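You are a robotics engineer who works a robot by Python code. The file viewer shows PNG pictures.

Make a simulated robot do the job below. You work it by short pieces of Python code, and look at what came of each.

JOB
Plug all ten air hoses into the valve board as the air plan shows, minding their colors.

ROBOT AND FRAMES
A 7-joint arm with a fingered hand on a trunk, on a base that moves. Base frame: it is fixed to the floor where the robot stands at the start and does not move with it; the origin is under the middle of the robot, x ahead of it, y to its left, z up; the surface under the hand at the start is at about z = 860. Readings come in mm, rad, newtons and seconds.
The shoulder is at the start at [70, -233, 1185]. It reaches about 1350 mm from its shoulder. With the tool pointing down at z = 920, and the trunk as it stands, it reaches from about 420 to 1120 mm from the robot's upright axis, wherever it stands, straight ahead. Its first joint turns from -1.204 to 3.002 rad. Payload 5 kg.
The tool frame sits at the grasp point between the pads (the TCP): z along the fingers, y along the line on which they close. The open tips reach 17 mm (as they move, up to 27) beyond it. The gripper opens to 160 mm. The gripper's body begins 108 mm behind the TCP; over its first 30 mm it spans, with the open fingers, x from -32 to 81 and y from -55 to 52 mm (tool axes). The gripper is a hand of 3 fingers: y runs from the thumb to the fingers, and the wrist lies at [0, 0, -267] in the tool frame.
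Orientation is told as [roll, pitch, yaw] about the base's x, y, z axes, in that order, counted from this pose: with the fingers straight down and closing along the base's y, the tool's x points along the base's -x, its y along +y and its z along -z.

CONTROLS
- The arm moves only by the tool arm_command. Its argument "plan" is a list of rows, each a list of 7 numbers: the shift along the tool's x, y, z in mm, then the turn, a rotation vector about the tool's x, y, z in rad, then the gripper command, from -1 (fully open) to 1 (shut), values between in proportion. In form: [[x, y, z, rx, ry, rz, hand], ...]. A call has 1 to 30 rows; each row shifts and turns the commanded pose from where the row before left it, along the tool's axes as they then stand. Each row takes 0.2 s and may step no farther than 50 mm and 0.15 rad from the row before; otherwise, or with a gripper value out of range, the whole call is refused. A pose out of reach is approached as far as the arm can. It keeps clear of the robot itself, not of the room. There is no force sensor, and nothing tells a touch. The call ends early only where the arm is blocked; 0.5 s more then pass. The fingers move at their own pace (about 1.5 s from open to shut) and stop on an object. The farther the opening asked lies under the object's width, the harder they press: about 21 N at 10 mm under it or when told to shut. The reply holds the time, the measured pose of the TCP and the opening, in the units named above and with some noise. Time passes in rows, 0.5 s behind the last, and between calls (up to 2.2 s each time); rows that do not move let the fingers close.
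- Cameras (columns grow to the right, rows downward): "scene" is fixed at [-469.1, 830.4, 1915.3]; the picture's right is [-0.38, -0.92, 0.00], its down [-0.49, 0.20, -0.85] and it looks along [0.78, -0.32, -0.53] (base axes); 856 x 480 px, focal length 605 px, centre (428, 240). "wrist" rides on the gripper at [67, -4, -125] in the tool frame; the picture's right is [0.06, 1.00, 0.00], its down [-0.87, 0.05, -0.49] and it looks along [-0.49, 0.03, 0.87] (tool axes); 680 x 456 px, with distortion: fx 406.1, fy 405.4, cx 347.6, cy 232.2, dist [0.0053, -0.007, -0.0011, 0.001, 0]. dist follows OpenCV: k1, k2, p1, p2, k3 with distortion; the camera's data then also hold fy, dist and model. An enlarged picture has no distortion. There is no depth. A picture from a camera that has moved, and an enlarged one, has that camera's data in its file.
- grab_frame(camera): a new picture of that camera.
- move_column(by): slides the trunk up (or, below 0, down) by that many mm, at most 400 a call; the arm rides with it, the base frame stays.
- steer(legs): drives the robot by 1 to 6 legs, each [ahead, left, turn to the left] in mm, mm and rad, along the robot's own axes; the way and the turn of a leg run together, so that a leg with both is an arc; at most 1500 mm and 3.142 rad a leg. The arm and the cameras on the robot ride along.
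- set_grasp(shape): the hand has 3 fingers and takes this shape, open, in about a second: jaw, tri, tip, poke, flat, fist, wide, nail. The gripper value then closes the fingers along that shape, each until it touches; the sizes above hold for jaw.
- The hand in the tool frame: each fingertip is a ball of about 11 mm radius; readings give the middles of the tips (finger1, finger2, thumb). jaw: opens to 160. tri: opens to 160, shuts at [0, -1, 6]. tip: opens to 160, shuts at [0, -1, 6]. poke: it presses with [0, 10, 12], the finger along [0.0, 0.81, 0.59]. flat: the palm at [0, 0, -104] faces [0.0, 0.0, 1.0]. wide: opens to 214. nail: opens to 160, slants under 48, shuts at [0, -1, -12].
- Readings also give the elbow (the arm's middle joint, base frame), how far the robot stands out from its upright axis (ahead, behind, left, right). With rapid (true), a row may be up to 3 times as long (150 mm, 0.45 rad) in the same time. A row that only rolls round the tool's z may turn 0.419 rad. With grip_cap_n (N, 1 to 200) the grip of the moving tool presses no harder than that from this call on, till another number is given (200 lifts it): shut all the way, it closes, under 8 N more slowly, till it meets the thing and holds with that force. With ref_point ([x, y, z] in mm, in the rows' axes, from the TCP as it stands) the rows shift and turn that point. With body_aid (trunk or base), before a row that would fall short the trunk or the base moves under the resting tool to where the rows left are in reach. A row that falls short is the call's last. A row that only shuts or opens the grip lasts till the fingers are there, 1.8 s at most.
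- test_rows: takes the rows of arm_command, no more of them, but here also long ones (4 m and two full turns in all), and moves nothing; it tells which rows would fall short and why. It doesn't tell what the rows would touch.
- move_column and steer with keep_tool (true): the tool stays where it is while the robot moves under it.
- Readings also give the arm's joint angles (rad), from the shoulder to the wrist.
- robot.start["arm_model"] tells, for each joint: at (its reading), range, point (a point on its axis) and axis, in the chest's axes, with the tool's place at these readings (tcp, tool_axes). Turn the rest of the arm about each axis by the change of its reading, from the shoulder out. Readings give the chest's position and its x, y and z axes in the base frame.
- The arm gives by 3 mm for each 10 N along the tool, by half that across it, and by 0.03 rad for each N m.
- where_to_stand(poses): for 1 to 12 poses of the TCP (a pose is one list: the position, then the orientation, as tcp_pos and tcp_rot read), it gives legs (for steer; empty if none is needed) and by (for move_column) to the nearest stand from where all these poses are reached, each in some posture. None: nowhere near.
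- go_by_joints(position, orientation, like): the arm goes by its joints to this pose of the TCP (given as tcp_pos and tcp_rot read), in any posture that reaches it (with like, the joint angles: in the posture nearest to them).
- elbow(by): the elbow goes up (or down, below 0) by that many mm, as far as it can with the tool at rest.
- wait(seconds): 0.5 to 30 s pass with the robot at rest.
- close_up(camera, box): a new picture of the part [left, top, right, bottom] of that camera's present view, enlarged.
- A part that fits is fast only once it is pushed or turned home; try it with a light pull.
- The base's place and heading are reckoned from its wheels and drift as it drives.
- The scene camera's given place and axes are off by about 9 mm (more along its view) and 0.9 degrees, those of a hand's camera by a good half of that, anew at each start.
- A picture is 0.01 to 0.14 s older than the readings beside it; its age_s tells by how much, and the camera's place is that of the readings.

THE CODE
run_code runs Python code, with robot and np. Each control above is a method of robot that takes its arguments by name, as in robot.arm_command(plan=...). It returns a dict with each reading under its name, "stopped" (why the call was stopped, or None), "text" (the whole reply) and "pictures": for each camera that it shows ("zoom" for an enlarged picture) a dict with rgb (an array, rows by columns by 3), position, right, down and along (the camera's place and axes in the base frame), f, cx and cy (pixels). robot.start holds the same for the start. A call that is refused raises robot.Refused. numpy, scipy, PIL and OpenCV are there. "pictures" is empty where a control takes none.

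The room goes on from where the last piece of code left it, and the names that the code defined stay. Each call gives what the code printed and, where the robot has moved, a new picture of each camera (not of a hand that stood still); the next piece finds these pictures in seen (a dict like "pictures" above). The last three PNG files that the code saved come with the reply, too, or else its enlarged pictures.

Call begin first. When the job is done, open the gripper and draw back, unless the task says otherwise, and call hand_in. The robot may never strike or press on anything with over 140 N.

Request:
begin()

```text
The code runs in /workdir/runs/start0.
time_s: 0.0
tcp_pos: [723.4, 100.0, 1441.5]
tcp_rot: [0.002, 0.001, -0.001]
width: 159.6
shape: jaw
fingertips: [[14.8, 89.8, 7.0], [-14.9, 90.4, 6.4], [-0.3, -92.6, 4.8]]
joint angles: [2.777, -0.206, -2.545, 1.171, -1.185, 1.525, 1.012]
elbow: [291.1, -99.9, 1682.9]
trunk travel left (down, up): [-575.0, 365.0]
robot x, y, heading: [2.8, 1.9, -0.001]
stands out: [778.0, 280.0, 280.0, 316.0]
chest position: [3.9, -1.0, 1183.5]
chest axes: [[1.0, 0.0, -0.0036], [0.0, 1.0, 0.0008], [0.0036, -0.0008, 1.0]]
at 0 s; pictures: scene, wrist
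```

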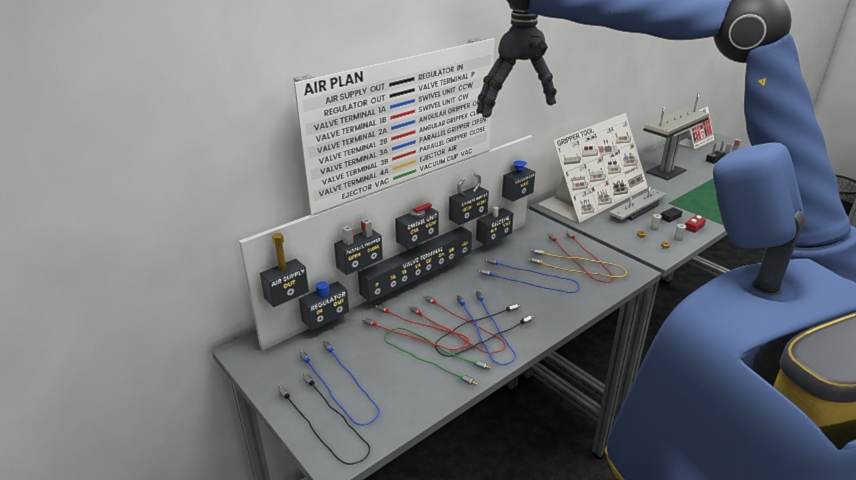

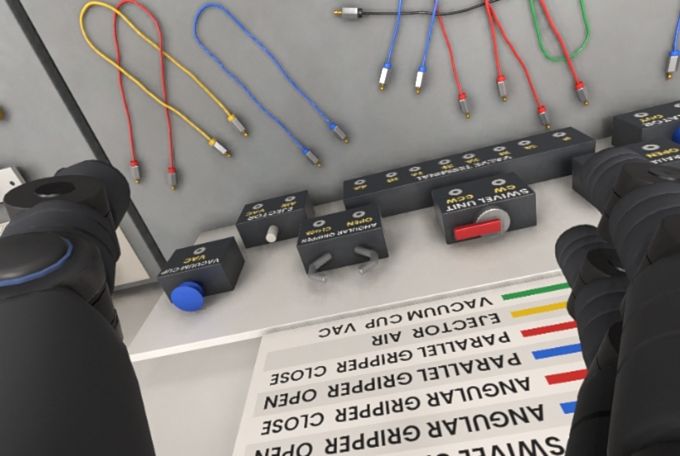

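```python
print(robot.start.keys())
for k,v in robot.start.items():
    if k!='pictures': print(k, v)
for c,p in robot.start['pictures'].items():
    print(c,{k:(v if k!='rgb' else v.shape) for k,v in p.items()})
from PIL import Image
r=robot.close_up(camera='scene',box=[285,30,505,220]); Image.fromarray(r['pictures']['zoom']['rgb']).save('a.png')
print({k:(v if k!='rgb' else v.shape) for k,v in r['pictures']['zoom'].items()})
r=robot.close_up(camera='scene',box=[240,140,550,350]); Image.fromarray(r['pictures']['zoom']['rgb']).save('b.png')
r=robot.close_up(camera='scene',box=[260,220,650,480]); Image.fromarray(r['pictures']['zoom']['rgb']).save('c.png')
```

```text
dict_keys(['stopped', 'text', 'time_s', 'tcp_pos', 'tcp_rot', 'width', 'shape', 'fingertips', 'joint angles', 'elbow', 'trunk travel left (down, up)', 'robot x, y, heading', 'stands out', 'chest position', 'chest axes', 'pictures', 'arm_model'])
stopped None
text time_s: 0.0
tcp_pos: [723.4, 100.0, 1441.5]
tcp_rot: [0.002, 0.001, -0.001]
width: 159.6
shape: jaw
fingertips: [[14.8, 89.8, 7.0], [-14.9, 90.4, 6.4], [-0.3, -92.6, 4.8]]
joint angles: [2.777, -0.206, -2.545, 1.171, -1.185, 1.525, 1.012]
elbow: [291.1, -99.9, 1682.9]
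trunk travel left (down, up): [-575.0, 365.0]
robot x, y, heading: [2.8, 1.9, -0.001]
stands out: [778.0, 280.0, 280.0, 316.0]
chest position: [3.9, -1.0, 1183.5]
chest axes: [[1.0, 0.0, -0.0036], [0.0, 1.0, 0.0008], [0.0036, -0.0008, 1.0]]
time_s 0.0
tcp_pos [723.4, 100.0, 1441.5]
tcp_rot [0.002, 0.001, -0.001]
width 159.6
shape jaw
fingertips [[14.8, 89.8, 7.0], [-14.9, 90.4, 6.4], [-0.3, -92.6, 4.8]]
joint angles [2.777, -0.206, -2.545, 1.171, -1.185, 1.525, 1.012]
elbow [291.1, -99.9, 1682.9]
trunk travel left (down, up) [-575.0, 365.0]
robot x, y, heading [2.8, 1.9, -0.001]
stands out [778.0, 280.0, 280.0, 316.0]
chest position [3.9, -1.0, 1183.5]
chest axes [[1.0, 0.0, -0.0036], [0.0, 1.0, 0.0008], [0.0036, -0.0008, 1.0]]
arm_model {'at': [2.77752, -0.20647, -2.54417, 1.17024, -1.1849, 1.52455, 1.01299], 'range': [[-1.15192, 2.96706], [-0.40143, 2.56563], [-2.56563, 2.56563], [0.03491, 2.51327], [-1.46608, 1.46608], [-2.00713, 2.00713], [-3.00197, 3.00197]], 'point': [[65.8, -144.3, 0.9], [65.8, -232.3, 1.0], [124.0, -197.6, 155.2], [287.3, -96.0, 500.1], [632.0, 152.0, 533.0], [711.8, 102.1, 529.2], [712.2, 102.2, 474.2]], 'axis': [[0.0, -1.0, 0.0008], [0.9357, -0.0003, -0.3528], [0.3453, 0.2057, 0.9157], [-0.5861, 0.8093, 0.0392], [0.0322, -0.0251, 0.9992], [0.5296, 0.8483, 0.0043], [0.007, 0.0006, -1.0]], 'slides': [False, False, False, False, False, False, False], 'tcp': [713.7, 102.3, 262.4], 'tool_axes': [[-1.0, 0.0002, -0.007], [0.0002, 1.0, 0.0006], [0.007, 0.0006, -1.0]]}
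scene {'position': array([-469.1,  830.4, 1915.3]), 'right': array([-0.3823, -0.924 ,  0.    ]), 'down': array([-0.4885,  0.2021, -0.8488]), 'along': array([ 0.7843, -0.3245, -0.5287]), 'f': 604.8, 'cx': 428.0, 'cy': 240.0, 'age_s': 0.075, 'rgb': (480, 856, 3)}
wrist {'position': array([ 656.1,   95.2, 1566.2]), 'right': array([-0.0606,  0.9982,  0.0019]), 'down': array([0.8693, 0.0518, 0.4916]), 'along': array([ 0.4907,  0.0314, -0.8708]), 'f': 406.1, 'cx': 347.6, 'cy': 232.2, 'fy': 405.4, 'dist': array([ 0.0053, -0.007 , -0.0011,  0.001 ,  0.    ]), 'model': 'radial', 'age_s': 0.072, 'rgb': (456, 680, 3)}
{'position': array([-469.1,  830.4, 1915.3]), 'right': array([-0.3823, -0.924 ,  0.    ]), 'down': array([-0.4885,  0.2021, -0.8488]), 'along': array([ 0.7843, -0.3245, -0.5287]), 'f': 1528.0, 'cx': 511.4, 'cy': 530.5, 'age_s': 0.075, 'rgb': (480, 856, 3)}
at 0 s; pictures: a.png, b.png, c.png
```

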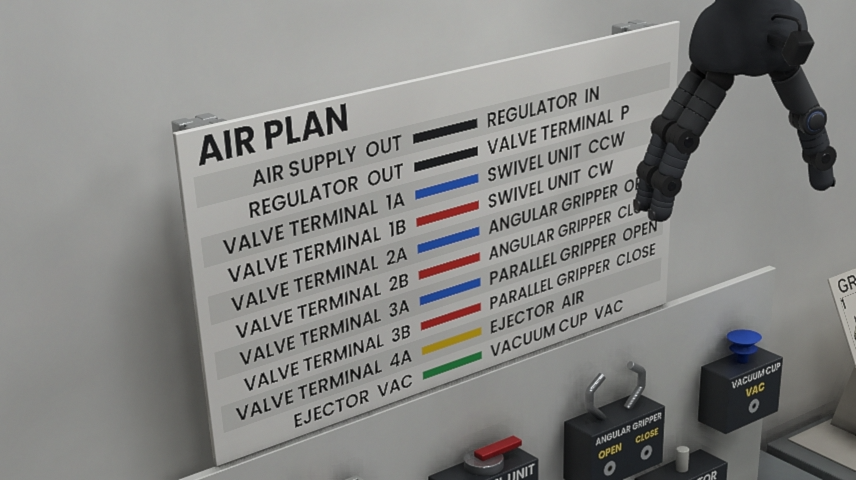

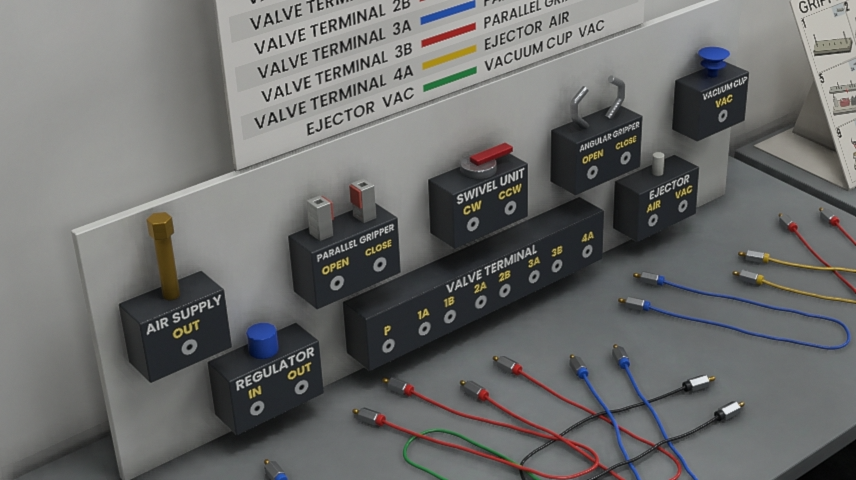

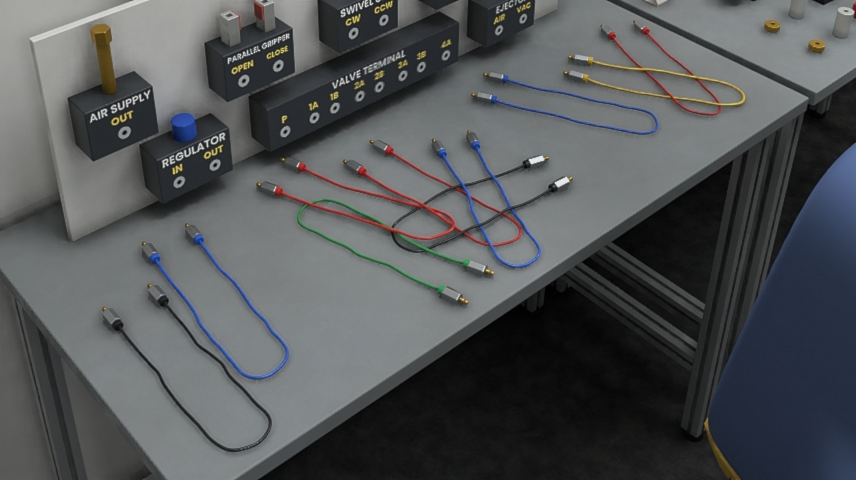

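```python
import time, cv2, pickle
from scipy.spatial.transform import Rotation as Rot
from scipy.optimize import least_squares
np.set_printoptions(precision=2,suppress=True,linewidth=150)
R0=np.diag([-1.,1,-1])
def rpy2R(r): return Rot.from_euler('xyz',r).as_matrix()@R0
def R2rpy(R): return Rot.from_matrix(R@R0).as_euler('xyz')
def camR(p): 
    M=np.array([p['right'],p['down'],p['along']]).T
    u,s,vt=np.linalg.svd(M); return u@vt
def ray(p,uv):
    fy=p.get('fy',p['f'])
    K=np.array([[p['f'],0,p['cx']],[0,fy,p['cy']],[0,0,1.]])
    d=p.get('dist',None)
    if d is None: d=np.zeros(5)
    n=cv2.undistortPoints(np.array([[uv]],float),K,np.array(d,float))[0,0]
    v=camR(p)@np.array([n[0],n[1],1]); return np.array(p['position'],float),v/np.linalg.norm(v)
def proj(p,X):
    X=np.atleast_2d(X).astype(float)
    c=(X-p['position'])@camR(p)
    fy=p.get('fy',p['f'])
    K=np.array([[p['f'],0,p['cx']],[0,fy,p['cy']],[0,0,1.]])
    d=p.get('dist',None)
    if d is None: d=np.zeros(5)
    return cv2.projectPoints(c,np.zeros(3),np.zeros(3),K,np.array(d,float))[0][:,0]
def onz(p,uv,z):
    o,v=ray(p,uv); return o+v*(z-o[2])/v[2]
def tri(rays):
    A=np.zeros((3,3));b=np.zeros(3)
    for o,v in rays:
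        P=np.eye(3)-np.outer(v,v);A+=P;b+=P@o
    X=np.linalg.solve(A,b)
    return X,[np.linalg.norm(np.cross(X-o,v)) for o,v in rays]
S=robot.start['pictures']['scene'];W=robot.start['pictures']['wrist']
for n,a,b in [('P',(377,291),(562,134)),('4A',(465,250),(363,180)),('CW',(421,238),(499,177)),('VAC cup',(524,191),(200,250)),('yel tip',(531,260),(247,134)),('blk tip',(521,305),(335,12))]:
    print(n,tri([ray(S,a),ray(W,b)]))
for a in [(213,352),(660,272),(262,350),(310,478),(280,388),(475,383),(552,235)]:
    print(a,onz(S,a,860))
```

```text
P (array([818.24, 450.16, 919.7 ]), [np.float64(1.0807270597918925), np.float64(1.0807270597917134)])
4A (array([916.18, 137.27, 917.92]), [np.float64(1.7530303661641258), np.float64(1.75303036616432)])
CW (array([ 847.18,  311.26, 1044.1 ]), [np.float64(5.242011973766025), np.float64(5.24201197376573)])
VAC cup (array([1007.24, -113.7 , 1025.35]), [np.float64(0.8367938593675349), np.float64(0.8367938593676846)])
yel tip (array([866.02, -69.61, 858.8 ]), [np.float64(1.9739295795409637), np.float64(1.9739295795409422)])
blk tip (array([669.36,  77.99, 866.75]), [np.float64(0.09426178962186918), np.float64(0.09426178962176843)])
(213, 352) [807.59 894.1  860.  ]
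(660, 272) [ 656.53 -399.08  860.  ]
(262, 350) [767.48 777.67 860.  ]
(310, 478) [346.4  751.27 860.  ]
(280, 388) [617.63 760.28 860.  ]
(475, 383) [455.59 326.13 860.  ]
(552, 235) [ 967.14 -212.68  860.  ]
at 0 s; pictures: none, as the robot has not moved
```

```python
LOG=[]
state={'p':np.array(robot.start['tcp_pos']),'R':rpy2R(robot.start['tcp_rot']),'g':-1.0,'last':robot.start}
def meas(r): return np.array(r['tcp_pos'],float),rpy2R(r['tcp_rot'])
def rows_to(p0,Ra,p1,Rb,g,step=40,rstep=0.12,nmin=1):
    rv=Rot.from_matrix(Ra.T@Rb).as_rotvec()
    n=max(nmin,int(np.ceil(np.linalg.norm(p1-p0)/step)),int(np.ceil(np.linalg.norm(rv)/rstep)))
    rows=[];R=Ra.copy()
    for i in range(n):
        d=R.T@((p1-p0)/n)
        rows.append([float(x) for x in d]+[float(x) for x in rv/n]+[float(g)])
        R=R@Rot.from_rotvec(rv/n).as_matrix()
    return rows
def show(r):
    print('t',r['time_s'],'pos',r['tcp_pos'],'rot',r['tcp_rot'],'w',r['width'],'stopped',r['stopped'],'q',r['joint angles'])
def sync(r):
    state['p'],state['R']=meas(r);state['last']=r
def path(wps,g=None,step=40,rstep=0.12,hold=0,quiet=False,**kw):
    if g is None:g=state['g']
    rows=[];p,R=state['p'],state['R']
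    for w in wps:
        p1=np.array(w[0],float);R1=R if w[1] is None else w[1]
        rows+=rows_to(p,R,p1,R1,g,w[2] if len(w)>2 else step,rstep);p,R=p1,R1
    rows+=[[0,0,0,0,0,0,float(g)]]*hold
    for i in range(0,len(rows),30):
        r=robot.arm_command(plan=rows[i:i+30],**kw)
        if r['stopped']:
            print('STOPPED',r['text']);sync(r);state['g']=g
            raise RuntimeError('stopped')
    state.update(p=p,R=R,g=g,last=r)
    pm,Rm=meas(r)
    if not quiet:
        show(r);print('   err',pm-p,Rot.from_matrix(Rm@R.T).as_rotvec().round(4).tolist())
    return r
def move(p,R=None,**kw): return path([(p,R)],**kw)
def save(p,name,sc=1):
    im=Image.fromarray(p['rgb'] if isinstance(p,dict) else p)
    if sc!=1: im=im.resize((int(im.width*sc),int(im.height*sc)),Image.LANCZOS)
    im.save(name)
YAW=np.radians(17.4)
def Rt(tilt=0,yaw=None,roll=0):
    # tilt>0: fingers lean forward (to the heading given by yaw)
    return rpy2R([roll,-np.radians(tilt),YAW if yaw is None else yaw])
print(Rt(30)[:,2])
def Bf(a,l,z): return np.array([a*np.cos(YAW)-l*np.sin(YAW),a*np.sin(YAW)+l*np.cos(YAW),z])
for l in (-400,0,450):
  for tl,z,a in ((0,880,600),(30,920,900),(30,1040,900),(30,880,600)):
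    w=robot.where_to_stand(poses=[list(Bf(a,l,z))+list(R2rpy(Rt(tl)))]);print(l,tl,z,a,w['text'])
```

```text
[ 0.48  0.15 -0.87]
-400 0 880 600 legs: []
by: 0.0
-400 30 920 900 legs: []
by: 0.0
-400 30 1040 900 legs: []
by: 0.0
-400 30 880 600 legs: []
by: 0.0
0 0 880 600 legs: []
by: 0.0
0 30 920 900 legs: []
by: 0.0
0 30 1040 900 legs: []
by: 0.0
0 30 880 600 legs: []
by: 0.0
450 0 880 600 legs: [[0.0, 75.0, 0.0], [0.0, 0.0, 0.262]]
by: 0.0
450 30 920 900 legs: [[0.0, 225.0, 0.0]]
by: 0.0
450 30 1040 900 legs: [[0.0, 225.0, 0.0]]
by: 0.0
450 30 880 600 legs: [[0.0, 0.0, 0.524]]
by: 0.0
at 0 s; pictures: scene, wrist
```

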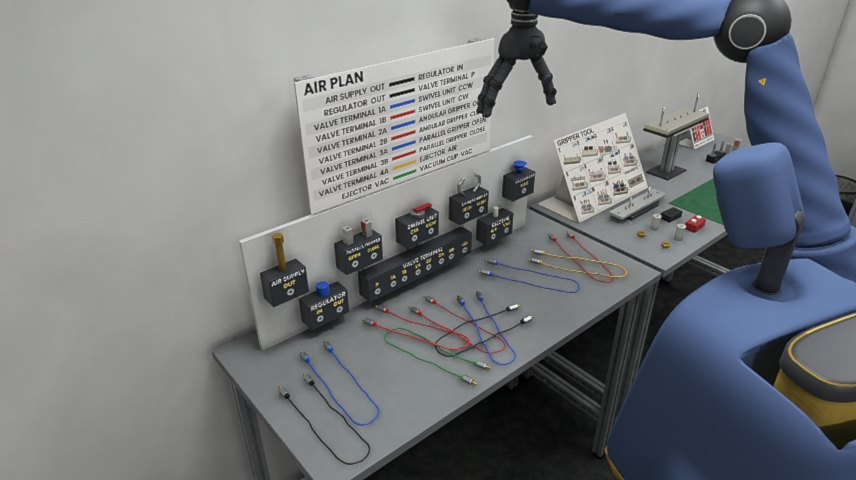

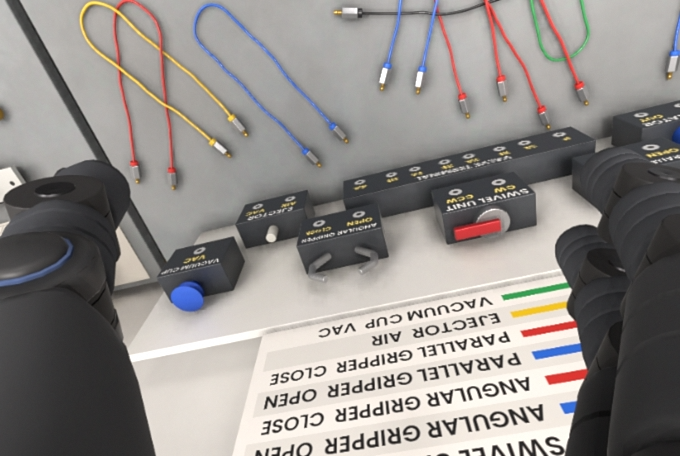

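```python
AM=robot.start['arm_model']
def fk(q,chest_p,chest_R):
    T=np.eye(4);pts=[]
    for i in range(7):
        ax=np.array(AM['axis'][i]);ax/=np.linalg.norm(ax);pt=np.array(AM['point'][i])
        pts.append(chest_R@(T[:3,:3]@pt+T[:3,3])+chest_p)
        Rm=Rot.from_rotvec(ax*(q[i]-AM['at'][i])).as_matrix()
        Ti=np.eye(4);Ti[:3,:3]=Rm;Ti[:3,3]=pt-Rm@pt
        T=T@Ti
    p=T[:3,:3]@np.array(AM['tcp'])+T[:3,3];R=T[:3,:3]@np.array(AM['tool_axes']).T
    return chest_R@p+chest_p,chest_R@R,np.array(pts)
r=robot.start
print(fk(r['joint angles'],np.array(r['chest position']),np.array(r['chest axes']).T))
rng=np.array(AM['range'])
def ik(p,R,cp,cR,q0,wm=0.02):
    mid=rng.mean(1);half=(rng[:,1]-rng[:,0])/2
    def f(q):
        a,b,_=fk(q,cp,cR)
        return np.r_[(a-p)/100,Rot.from_matrix(b@R.T).as_rotvec(),wm*((q-mid)/half)**3]
    s=least_squares(f,np.clip(q0,rng[:,0]+1e-3,rng[:,1]-1e-3),bounds=(rng[:,0],rng[:,1]))
    e=f(s.x)
    return s.x,np.linalg.norm(e[:3])*100,np.linalg.norm(e[3:6]),np.minimum(s.x-rng[:,0],rng[:,1]-s.x).min()
poses=[]
for l in (-420,470):
  for tl,z,a in ((0,880,600),(30,920,900),(30,1040,900),(30,880,600)):
    poses.append(list(Bf(a,l,z))+list(R2rpy(Rt(tl))))
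print(robot.where_to_stand(poses=poses)['text'])
q0=np.array(r['joint angles'])
for (ba,bl,bz,hd) in ((0,250,1183,YAW),(0,250,950,YAW),(100,250,1183,YAW),(100,250,950,YAW),(0,250,1400,YAW)):
    cp=Bf(ba,bl,bz);cR=Rot.from_euler('z',hd).as_matrix()
    print('base',ba,bl,bz)
    for l in (-420,0,470):
      for tl,z,a in ((0,880,600),(30,880,600),(30,920,900),(30,1040,900)):
        q,e1,e2,m=ik(Bf(a,l,z),Rt(tl),cp,cR,q0)
        print('  ',l,tl,z,a,q,round(e1,1),round(e2,3),round(m,2),fk(q,cp,cR)[2][3])
```

```text
(array([ 718.68,  100.41, 1442.89]), array([[-1.,  0.,  0.],
       [ 0.,  1.,  0.],
       [-0.,  0., -1.]]), array([[  69.7 , -145.3 , 1184.05],
       [  69.7 , -233.3 , 1184.08],
       [ 128.54, -198.8 , 1338.08],
       [ 293.3 ,  -97.68, 1682.43],
       [ 638.37,  149.99, 1713.88],
       [ 718.1 ,  100.02, 1709.69],
       [ 718.23,  100.16, 1654.69]]))
legs: [[0.0, 150.0, 0.0], [0.0, 0.0, 0.262]]
by: 0.0
base 0 250 1183
   -420 0 880 600 [ 2.42  1.34 -2.48  1.8  -1.47  0.15  0.38] 0.0 0.0 0.0 [ 334.94 -444.03 1277.78]
   -420 30 880 600 [ 0.43  1.88 -0.69  2.1  -0.74 -0.08  0.39] 0.0 0.0 0.42 [ 186.11 -491.47 1330.14]
   -420 30 920 900 [ 1.72  1.2  -1.68  1.45 -1.1  -0.08  0.24] 0.0 0.0 0.37 [ 434.2  -380.38 1215.61]
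   -420 30 1040 900 [ 2.01  1.16 -1.86  1.42 -1.21  0.02  0.27] 0.0 0.0 0.26 [ 433.61 -369.63 1285.44]
   0 0 880 600 [ 2.11  0.81 -2.16  2.22 -1.21  0.19  1.34] 0.0 0.0 0.26 [ 517.32 -222.06 1380.01]
   0 30 880 600 [ 2.09  0.88 -2.17  2.51 -1.19 -0.47  1.54] 0.2 0.004 0.0 [ 506.39 -256.88 1354.7 ]
   0 30 920 900 [ 1.89  0.76 -1.93  1.81 -1.11 -0.25  1.02] 0.0 0.0 0.35 [ 559.76 -183.98 1309.89]
   0 30 1040 900 [ 2.11  0.72 -2.01  1.8  -1.15 -0.08  1.05] 0.0 0.0 0.31 [ 530.94 -178.05 1399.73]
   470 0 880 600 [ 2.02 -0.04 -1.96  1.82 -1.07  0.34  1.86] 0.0 0.0 0.36 [ 526.47  243.84 1416.07]
   470 30 880 600 [ 2.12 -0.19 -2.    2.05 -1.17 -0.17  2.2 ] 0.0 0.001 0.21 [ 466.57  311.33 1455.89]
   470 30 920 900 [ 1.92 -0.06 -1.98  1.41 -1.15 -0.1   1.49] 0.0 0.0 0.32 [ 541.89  259.15 1364.49]
   470 30 1040 900 [ 2.1  -0.07 -2.    1.4  -1.15  0.08  1.48] 0.0 0.0 0.32 [ 501.92  251.42 1454.33]
base 0 250 950
   -420 0 880 600 [ 2.88  1.35 -2.57  1.75 -1.47  0.36  0.35] 57.7 0.363 0.0 [ 284.64 -460.94 1083.79]
   -420 30 880 600 [ 2.97  1.43 -2.57  1.84 -1.47  0.21  0.35] 56.4 0.146 0.0 [ 268.44 -477.23 1041.86]
   -420 30 920 900 [ 2.24  1.08 -2.02  1.33 -1.28  0.14  0.26] 0.0 0.0 0.18 [ 431.04 -346.93 1124.62]
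   -420 30 1040 900 [ 2.43  0.94 -2.18  1.18 -1.34  0.31  0.22] 0.0 0.0 0.13 [ 424.58 -304.29 1207.53]
   0 0 880 600 [ 2.55  0.74 -2.21  2.14 -1.28  0.62  1.26] 0.0 0.0 0.18 [ 412.83 -225.64 1299.9 ]
   0 30 880 600 [ 2.53  0.91 -2.04  2.46 -1.29  0.08  1.5 ] 0.0 0.001 0.05 [ 398.63 -297.65 1248.77]
   0 30 920 900 [ 2.28  0.68 -2.06  1.73 -1.19  0.09  1.04] 0.0 0.0 0.28 [ 495.83 -166.79 1239.54]
   0 30 1040 900 [ 2.44  0.6  -2.11  1.6  -1.22  0.28  0.97] 0.0 0.0 0.24 [ 453.73 -143.81 1307.66]
   470 0 880 600 [ 2.37 -0.   -1.91  1.75 -1.07  0.73  1.8 ] 0.0 0.0 0.4 [ 427.82  192.58 1345.04]
   470 30 880 600 [ 2.47 -0.06 -1.86  2.01 -1.13  0.22  2.06] 0.0 0.0 0.33 [ 375.35  207.08 1383.02]
   470 30 920 900 [ 2.25 -0.08 -2.02  1.33 -1.15  0.26  1.44] 0.0 0.0 0.31 [ 456.23  246.75 1288.02]
   470 30 1040 900 [ 2.38 -0.13 -2.06  1.2  -1.17  0.46  1.34] 0.0 0.001 0.28 [ 400.85  253.22 1340.76]
base 100 250 1183
   -420 0 880 600 [ 2.5   1.45 -2.57  1.84 -1.47  0.23  0.34] 64.0 0.15 0.0 [ 393.27 -439.66 1236.9 ]
   -420 30 880 600 [ 0.85  2.   -1.11  2.24 -0.74 -0.08  0.33] 0.0 0.0 0.28 [ 176.88 -476.65 1329.47]
   -420 30 920 900 [ 1.67  1.38 -1.59  1.69 -1.15 -0.13  0.29] 0.0 0.0 0.32 [ 452.23 -409.91 1199.01]
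   -420 30 1040 900 [ 2.06  1.34 -1.81  1.66 -1.3  -0.03  0.32] 0.0 0.0 0.17 [ 458.17 -401.05 1254.67]
   0 0 880 600 [ 2.15  0.87 -2.15  2.45 -1.22  0.15  1.5 ] 0.0 0.0 0.06 [ 593.15 -224.73 1379.31]
   0 30 880 600 [ 2.43  0.72 -2.57  2.51 -0.86 -0.04  1.51] 14.1 0.363 0.0 [ 551.73 -180.94 1494.62]
   0 30 920 900 [ 1.97  0.83 -1.99  2.07 -1.15 -0.3   1.18] 0.0 0.0 0.32 [ 629.22 -196.04 1328.86]
   0 30 1040 900 [ 2.2   0.81 -2.04  2.05 -1.19 -0.1   1.21] 0.0 0.0 0.28 [ 593.78 -195.08 1416.35]
   470 0 880 600 [ 2.04 -0.06 -1.9   2.01 -1.05  0.29  2.07] 0.0 0.0 0.34 [ 610.96  283.6  1428.56]
   470 30 880 600 [ 2.2  -0.3  -1.93  2.19 -1.19 -0.14  2.44] 0.0 0.001 0.1 [ 507.63  385.45 1482.63]
   470 30 920 900 [ 2.02 -0.06 -2.01  1.67 -1.14 -0.11  1.72] 0.0 0.0 0.32 [ 618.03  285.24 1413.27]
   470 30 1040 900 [ 2.2  -0.05 -1.99  1.66 -1.13  0.07  1.7 ] 0.0 0.0 0.33 [ 573.09  264.69 1501.68]
base 100 250 950
   -420 0 880 600 [ 2.89  1.43 -2.57  1.74 -1.47  0.54  0.35] 143.1 0.511 0.0 [ 370.77 -444.73 1040.16]
   -420 30 880 600 [ 2.95  1.48 -2.57  1.76 -1.47  0.48  0.23] 143.0 0.443 0.0 [ 361.52 -452.4  1014.22]
   -420 30 920 900 [ 2.35  1.25 -2.    1.58 -1.39  0.08  0.32] 0.0 0.001 0.08 [ 461.73 -383.12 1089.73]
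   -420 30 1040 900 [ 2.59  1.11 -2.18  1.44 -1.44  0.23  0.29] 0.0 0.001 0.03 [ 456.25 -349.58 1178.22]
   0 0 880 600 [ 2.61  0.84 -2.12  2.36 -1.31  0.66  1.41] 0.0 0.0 0.15 [ 479.66 -248.54 1283.79]
   0 30 880 600 [ 2.97  0.74 -2.49  2.51 -0.95  0.4   1.54] 8.4 0.221 0.0 [ 359.19 -248.67 1369.18]
   0 30 920 900 [ 2.39  0.76 -2.07  1.98 -1.22  0.08  1.18] 0.0 0.0 0.24 [ 553.51 -189.94 1251.87]
   0 30 1040 900 [ 2.55  0.7  -2.1   1.85 -1.26  0.27  1.11] 0.0 0.0 0.21 [ 507.39 -174.03 1316.03]
   470 0 880 600 [ 2.39  0.02 -1.79  1.94 -1.05  0.69  2.01] 0.0 0.0 0.42 [ 516.3   205.44 1357.68]
   470 30 880 600 [ 2.55 -0.09 -1.74  2.15 -1.14  0.27  2.26] 0.0 0.0 0.31 [ 427.28  242.44 1409.81]
   470 30 920 900 [ 2.35 -0.05 -1.98  1.59 -1.14  0.25  1.64] 0.0 0.0 0.33 [ 524.85  246.31 1333.2 ]
   470 30 1040 900 [ 2.48 -0.06 -2.    1.47 -1.16  0.43  1.54] 0.0 0.0 0.31 [ 468.42  236.97 1384.74]
base 0 250 1400
   -420 0 880 600 [ 1.45  1.37 -1.79  1.7  -1.25 -0.06  0.32] 0.0 0.0 0.22 [ 358.23 -438.54 1376.8 ]
   -420 30 880 600 [ 0.28  1.66 -0.87  1.96 -0.48 -0.27  0.2 ] 0.0 0.0 0.55 [ 242.75 -494.26 1426.24]
   -420 30 920 900 [ 1.16  1.16 -1.33  1.37 -0.87 -0.2   0.09] 0.0 0.0 0.59 [ 435.6  -369.77 1307.79]
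   -420 30 1040 900 [ 1.46  1.2  -1.52  1.44 -1.   -0.14  0.18] 0.0 0.0 0.47 [ 434.76 -380.45 1378.17]
   0 0 880 600 [ 1.64  0.81 -2.07  2.09 -1.15 -0.17  1.23] 0.0 0.0 0.31 [ 563.87 -208.69 1414.9 ]
   0 30 880 600 [ 1.33  0.98 -1.84  2.32 -1.1  -0.91  1.17] 0.0 0.001 0.19 [ 508.14 -288.3  1310.74]
   0 30 920 900 [ 1.4   0.78 -1.67  1.71 -1.01 -0.55  0.79] 0.0 0.0 0.46 [ 567.59 -189.31 1326.46]
   0 30 1040 900 [ 1.69  0.78 -1.84  1.79 -1.08 -0.39  0.95] 0.0 0.0 0.39 [ 572.31 -186.9  1443.37]
   470 0 880 600 [ 1.64 -0.06 -2.02  1.7  -1.11  0.02  1.75] 0.0 0.0 0.34 [ 568.9   270.07 1427.65]
   470 30 880 600 [ 1.67 -0.22 -2.13  1.88 -1.26 -0.53  2.13] 0.0 0.001 0.18 [ 527.06  344.74 1437.22]
   470 30 920 900 [ 1.51 -0.03 -1.85  1.29 -1.15 -0.48  1.3 ] 0.0 0.0 0.31 [ 574.47  255.41 1360.84]
   470 30 1040 900 [ 1.76 -0.05 -1.95  1.38 -1.15 -0.26  1.44] 0.0 0.0 0.31 [ 564.8   262.15 1493.33]
at 0 s; pictures: scene, wrist
```

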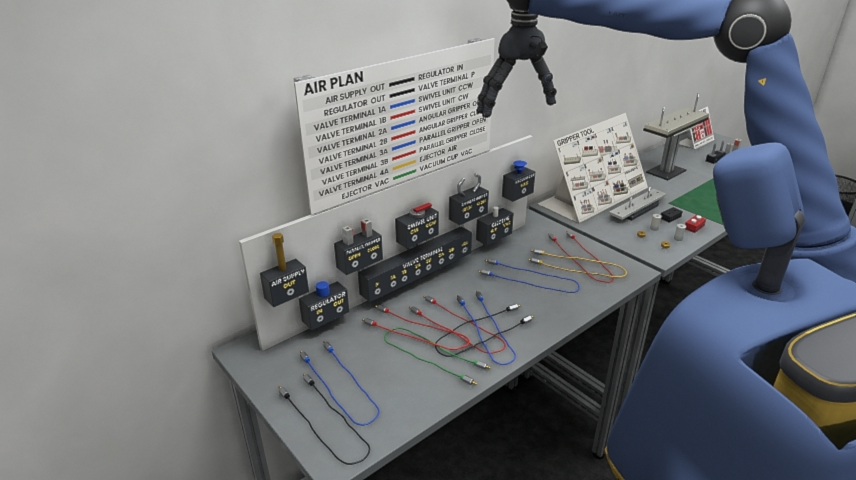

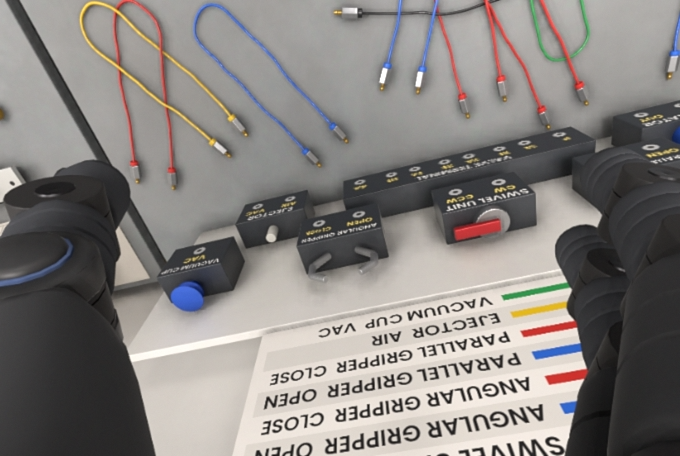

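```python
r=robot.steer(legs=[[float(-250*np.sin(YAW)),float(250*np.cos(YAW)),0],[0,0,float(YAW)]]);print(r['text'])
sync(r)
r=move(Bf(620,150,1250),Rt(0))
r=robot.move_column(by=180,keep_tool=True);print(r['text']);
r=robot.arm_command(plan=[[0,0,0,0,0,0,-1]]);print(r['text']);sync(r)
```

```text
time_s: 3.0
tcp_pos: [586.0, 559.1, 1442.0]
tcp_rot: [0.005, 0.002, 0.306]
width: 159.7
shape: jaw
fingertips: [[14.6, 89.7, 5.7], [-14.8, 89.6, 6.0], [-0.3, -92.6, 4.8]]
joint angles: [2.777, -0.206, -2.545, 1.171, -1.185, 1.525, 1.012]
elbow: [233.5, 240.7, 1682.9]
trunk travel left (down, up): [-575.0, 365.0]
robot x, y, heading: [-75.3, 245.1, 0.302]
stands out: [778.0, 280.0, 280.0, 316.0]
chest position: [-68.7, 246.4, 1183.5]
chest axes: [[0.9535, 0.3013, -0.0036], [-0.3013, 0.9535, 0.0011], [0.0038, 0.0, 1.0]]
t 5.1 pos [544.4, 327.1, 1248.3] rot [0.005, -0.002, 0.305] w 159.7 stopped None q [2.702, 0.438, -2.185, 1.951, -1.168, 0.901, 1.379]
   err [-2.37 -1.44 -1.7 ] [0.0054, -0.0004, 0.0013]
time_s: 8.3
tcp_pos: [543.4, 326.4, 1247.1]
tcp_rot: [-0.007, -0.005, 0.304]
width: 159.7
shape: jaw
fingertips: [[14.6, 89.7, 5.7], [-14.8, 89.6, 6.0], [-0.3, -92.6, 4.8]]
joint angles: [2.491, 0.471, -2.204, 2.135, -1.025, 0.59, 1.566]
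elbow: [443.0, -75.3, 1754.9]
trunk travel left (down, up): [-755.0, 185.0]
robot x, y, heading: [-75.4, 245.0, 0.302]
stands out: [668.0, 280.0, 280.0, 561.0]
chest position: [-67.8, 242.5, 1363.4]
chest axes: [[0.9538, 0.3005, -0.0037], [-0.3005, 0.9538, 0.0031], [0.0045, -0.0018, 1.0]]
time_s: 9.2
tcp_pos: [542.9, 329.1, 1250.3]
tcp_rot: [-0.006, -0.005, 0.304]
width: 159.7
shape: jaw
fingertips: [[14.6, 89.7, 5.7], [-14.8, 89.6, 6.0], [-0.3, -92.6, 4.8]]
joint angles: [2.492, 0.471, -2.201, 2.138, -1.026, 0.593, 1.571]
elbow: [443.3, -73.0, 1758.3]
joints allow a turn about the tool's z of: [1.396, -4.538]
trunk travel left (down, up): [-755.0, 185.0]
robot x, y, heading: [-75.3, 245.0, 0.302]
stands out: [666.0, 280.0, 280.0, 561.0]
chest position: [-67.8, 242.5, 1363.4]
chest axes: [[0.9538, 0.3005, -0.0037], [-0.3005, 0.9538, 0.0032], [0.0045, -0.0019, 1.0]]
at 9 s; pictures: scene, wrist
```

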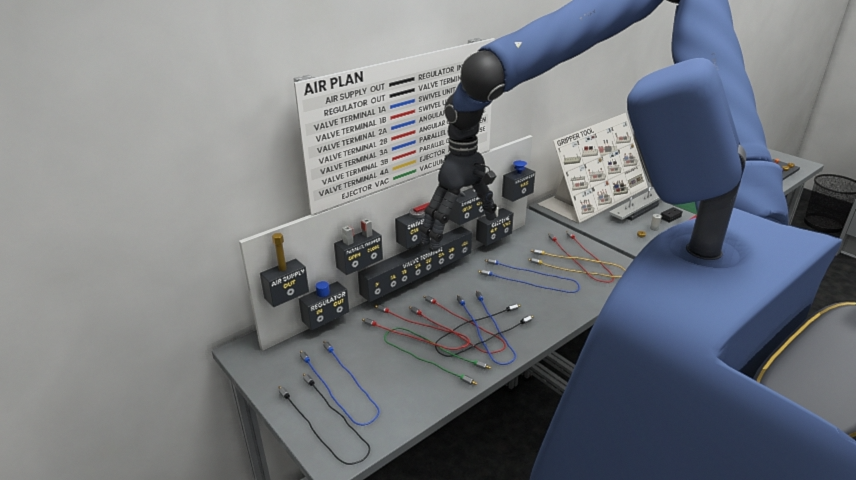

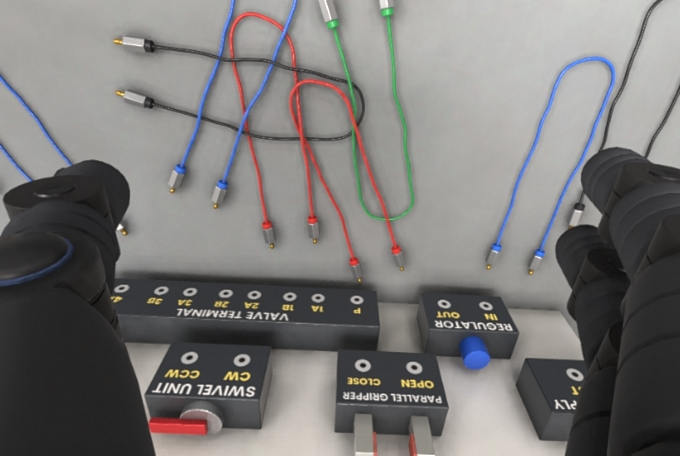

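```python
def zoom(box,cam='wrist'): return robot.close_up(camera=cam,box=[float(b) for b in box])['pictures']['zoom']
z=zoom([250,200,420,320]);save(z,'a.png');print({k:(v if k!='rgb' else v.shape) for k,v in z.items()})
ims=[]
for sh in ('jaw','tri','tip','nail'):
    r=robot.set_grasp(shape=sh);print(sh,r['fingertips'],r['width'])
    for g in (0.5,0.8):
        r=robot.arm_command(plan=[[0,0,0,0,0,0,g]]);print('  ',g,r['fingertips'],r['width'],r['tcp_pos'],r['tcp_rot'])
    ims.append(np.hstack([cv2.resize(zoom([400,160,540,260],'scene')['rgb'],(813,456)),r['pictures']['wrist']['rgb']]))
save(np.vstack(ims[:2]),'b.png');save(np.vstack(ims[2:]),'c.png')
state['g']=0.8
```

```text
{'position': array([ 481.1,  303.8, 1374.8]), 'right': array([-0.36,  0.93, -0.  ]), 'down': array([0.81, 0.31, 0.49]), 'along': array([ 0.46,  0.17, -0.87]), 'f': 1537.5, 'cx': 388.0, 'cy': 122.1, 'age_s': 0.07, 'rgb': (455, 680, 3)}
jaw [[14.6, 89.7, 5.7], [-14.8, 89.6, 6.0], [-0.3, -92.6, 4.8]] 159.7
   0.5 [[14.7, 27.9, 6.2], [-13.9, 28.3, 6.0], [-0.3, -31.0, 4.1]] 39.8 [542.9, 329.1, 1250.3] [-0.006, -0.005, 0.304]
   0.8 [[14.4, 19.1, 5.7], [-15.2, 19.5, 5.5], [0.1, -19.9, 5.6]] 14.9 [542.9, 329.1, 1250.3] [-0.006, -0.005, 0.304]
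Traceback (most recent call last):
  File "code6", line 9, in <module>
    ims.append(np.hstack([cv2.resize(zoom([400,160,540,260],'scene')['rgb'],(813,456)),r['pictures']['wrist']['rgb']]))
                                                                                       ~~~~~~~~~~~~~^^^^^^^^^
KeyError: 'wrist'
at 14 s; pictures: scene, wrist, a.png
```

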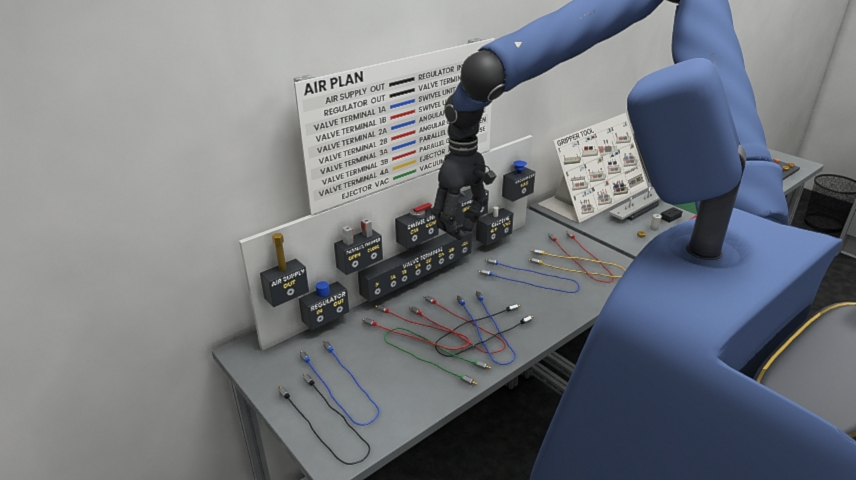

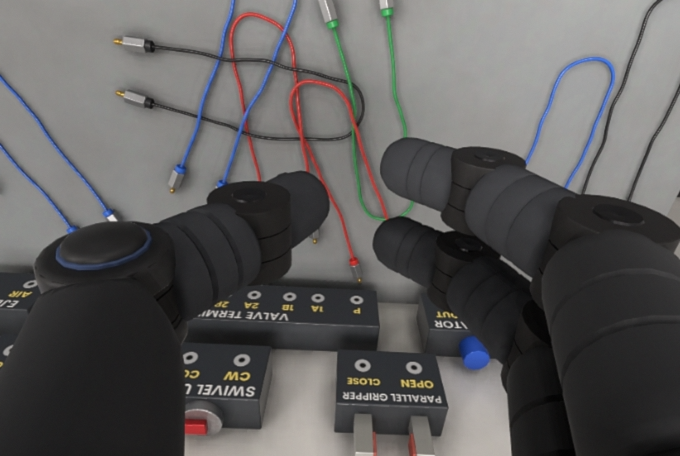

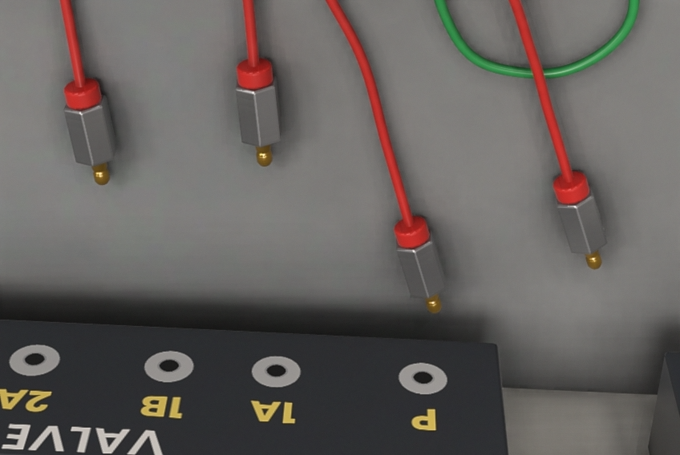

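```python
def grab(cam='wrist'): return robot.grab_frame(camera=cam)['pictures'][cam]
ims=[]
for sh in ('tri','tip','nail'):
    r=robot.set_grasp(shape=sh);print(sh,r['fingertips'],r['width'])
    for g in (0.5,0.8):
        r=robot.arm_command(plan=[[0,0,0,0,0,0,g]]);print('  ',g,r['fingertips'],r['width'],r['tcp_pos'],r['tcp_rot'])
    save(np.hstack([cv2.resize(zoom([400,160,540,260],'scene')['rgb'],(813,456)),grab()['rgb']]),sh+'.png')
state['g']=0.8
```

```text
tri [[14.4, 84.7, 8.3], [-14.8, 84.7, 8.1], [0.1, -89.8, 6.1]] 157.7
   0.5 [[14.6, 29.9, 5.7], [-15.3, 29.7, 6.2], [-0.4, -31.7, 5.1]] 39.4 [542.9, 329.1, 1250.3] [-0.006, -0.005, 0.304]
   0.8 [[15.4, 17.4, 6.3], [-14.3, 18.2, 6.1], [0.5, -19.0, 5.4]] 14.5 [542.9, 329.1, 1250.3] [-0.006, -0.005, 0.304]
tip [[14.8, 86.5, 6.9], [-15.1, 87.0, 6.2], [-0.7, -89.4, 6.1]] 159.3
   0.5 [[15.3, 30.1, 5.9], [-14.9, 30.2, 5.8], [-0.1, -31.9, 3.1]] 41.0 [542.9, 329.1, 1250.3] [-0.006, -0.005, 0.304]
   0.8 [[15.4, 17.0, 6.4], [-14.7, 17.3, 6.1], [0.3, -18.2, 4.2]] 14.2 [542.9, 329.1, 1250.3] [-0.006, -0.005, 0.304]
nail [[14.7, 87.7, 6.5], [-14.7, 87.4, 7.0], [0.6, -90.1, 6.1]] 159.4
   0.5 [[14.7, 31.2, -12.2], [-14.2, 30.9, -11.5], [0.2, -32.0, -13.2]] 39.7 [542.9, 329.1, 1250.3] [-0.006, -0.005, 0.304]
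   0.8 [[14.6, 16.8, -12.1], [-15.6, 16.6, -12.3], [0.3, -20.0, -13.9]] 16.0 [542.9, 329.1, 1250.3] [-0.006, -0.005, 0.304]
at 30 s; pictures: scene, wrist, tri.png, tip.png, nail.png
```

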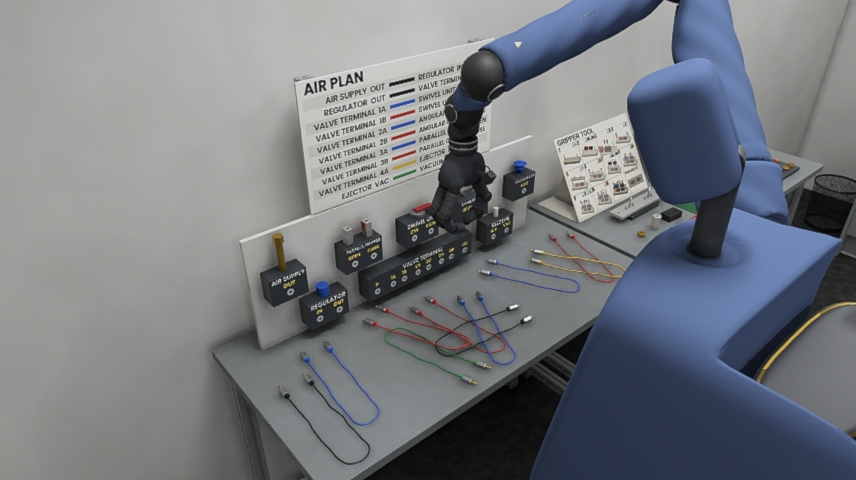

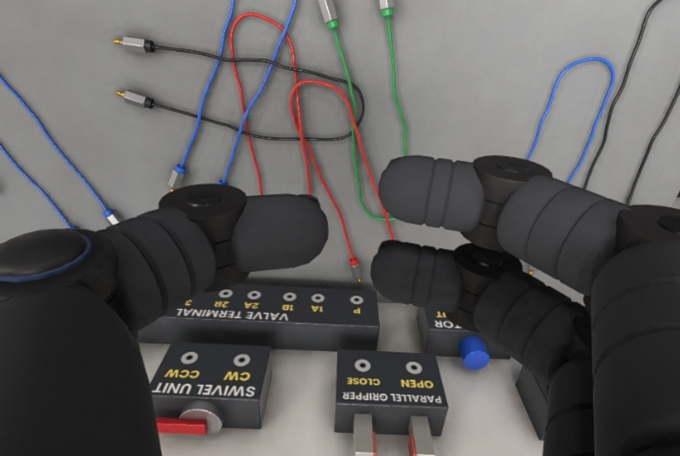

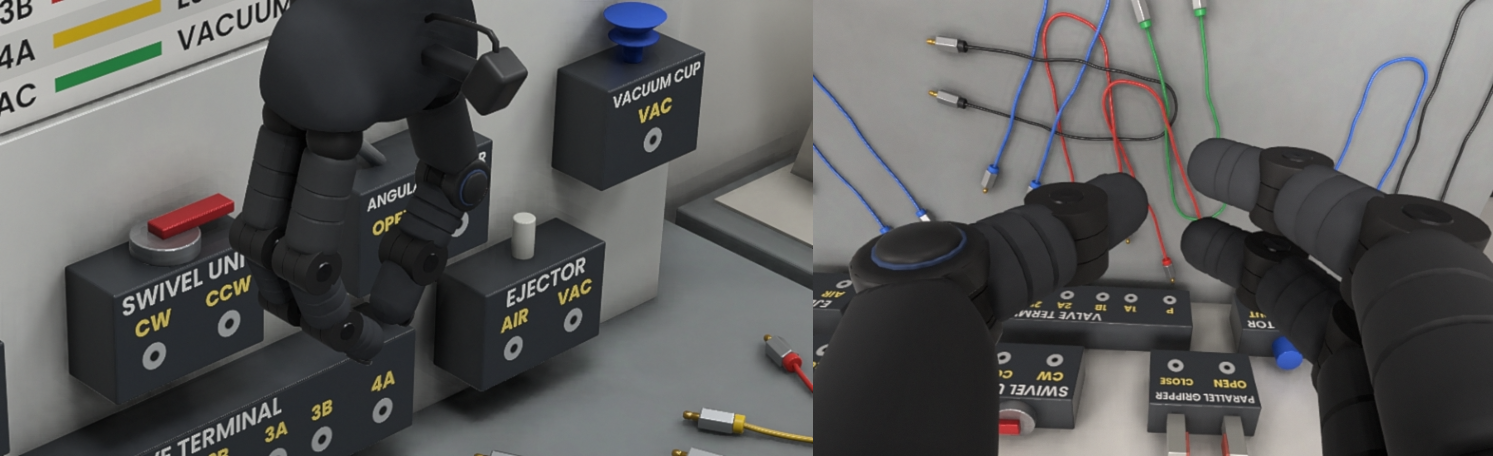

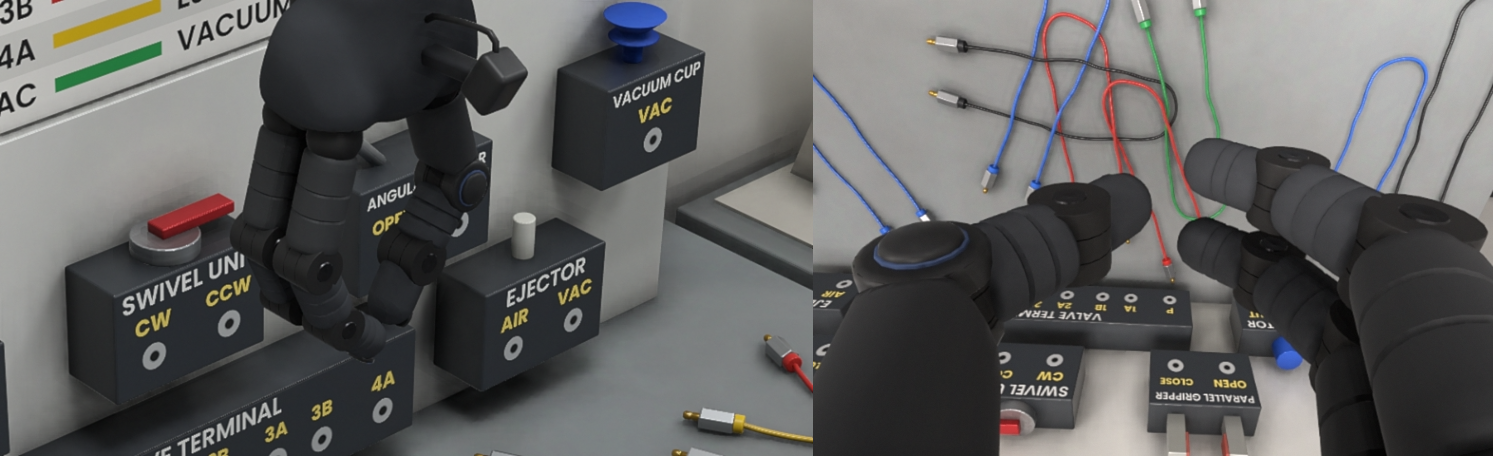

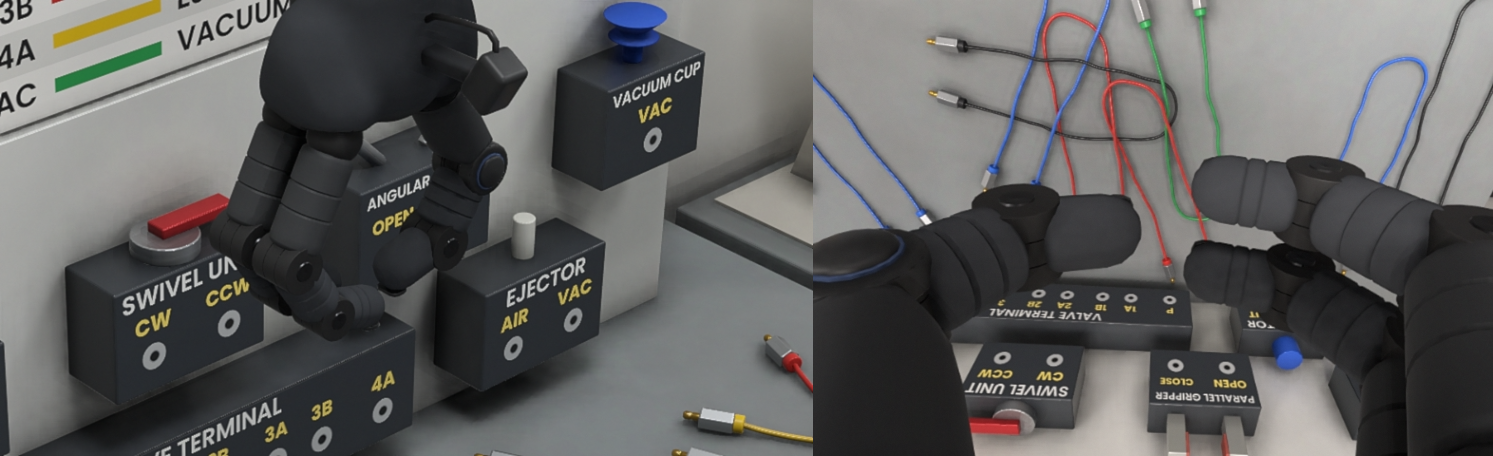

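```python
r=robot.set_grasp(shape='jaw');state['g']=-1
def toB(p): 
    p=np.asarray(p,float);c,s=np.cos(YAW),np.sin(YAW)
    return np.stack([p[...,0]*c+p[...,1]*s,-p[...,0]*s+p[...,1]*c,p[...,2]],-1)
VIEWS=[]
def view(tag=''):
    r=robot.grab_frame(camera='wrist');p=r['pictures']['wrist'];p['tag']=tag
    p['tcp']=np.array(state['last']['tcp_pos']);p['rot']=np.array(state['last']['tcp_rot']);p['cmd']=(state['p'].copy(),state['R'].copy())
    VIEWS.append(p);return p
t0=time.time()
move(Bf(680,380,1050),Rt(25));a=view()
move(Bf(680,50,1050),Rt(25));b=view()
move(Bf(680,-250,1050),Rt(25));c=view()
print(time.time()-t0)
for n,p in zip('abc',(a,b,c)): save(p['rgb'][::-1,::-1],n+'.png',1.5)
```

```text
t 33.6 pos [535.0, 567.8, 1051.0] rot [0.001, -0.426, 0.298] w 159.6 stopped None q [2.173, -0.021, -2.173, 2.049, -0.955, -0.106, 1.99]
   err [-0.25  1.84  1.  ] [-0.0022, 0.0101, -0.0053]
t 35.9 pos [633.9, 249.1, 1046.3] rot [0.003, -0.434, 0.302] w 159.6 stopped None q [2.1, 0.721, -2.21, 2.318, -1.082, -0.325, 1.496]
   err [-0.03 -1.96 -3.7 ] [0.0019, 0.003, -0.0004]
t 37.9 pos [723.3, -38.6, 1046.5] rot [0.007, -0.43, 0.301] w 159.6 stopped None q [2.084, 1.384, -2.121, 2.15, -1.161, -0.239, 0.714]
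   err [-0.34 -3.39 -3.5 ] [0.0042, 0.0079, 0.0003]
12.80635142326355
at 38 s; pictures: scene, wrist, a.png, b.png, c.png
```

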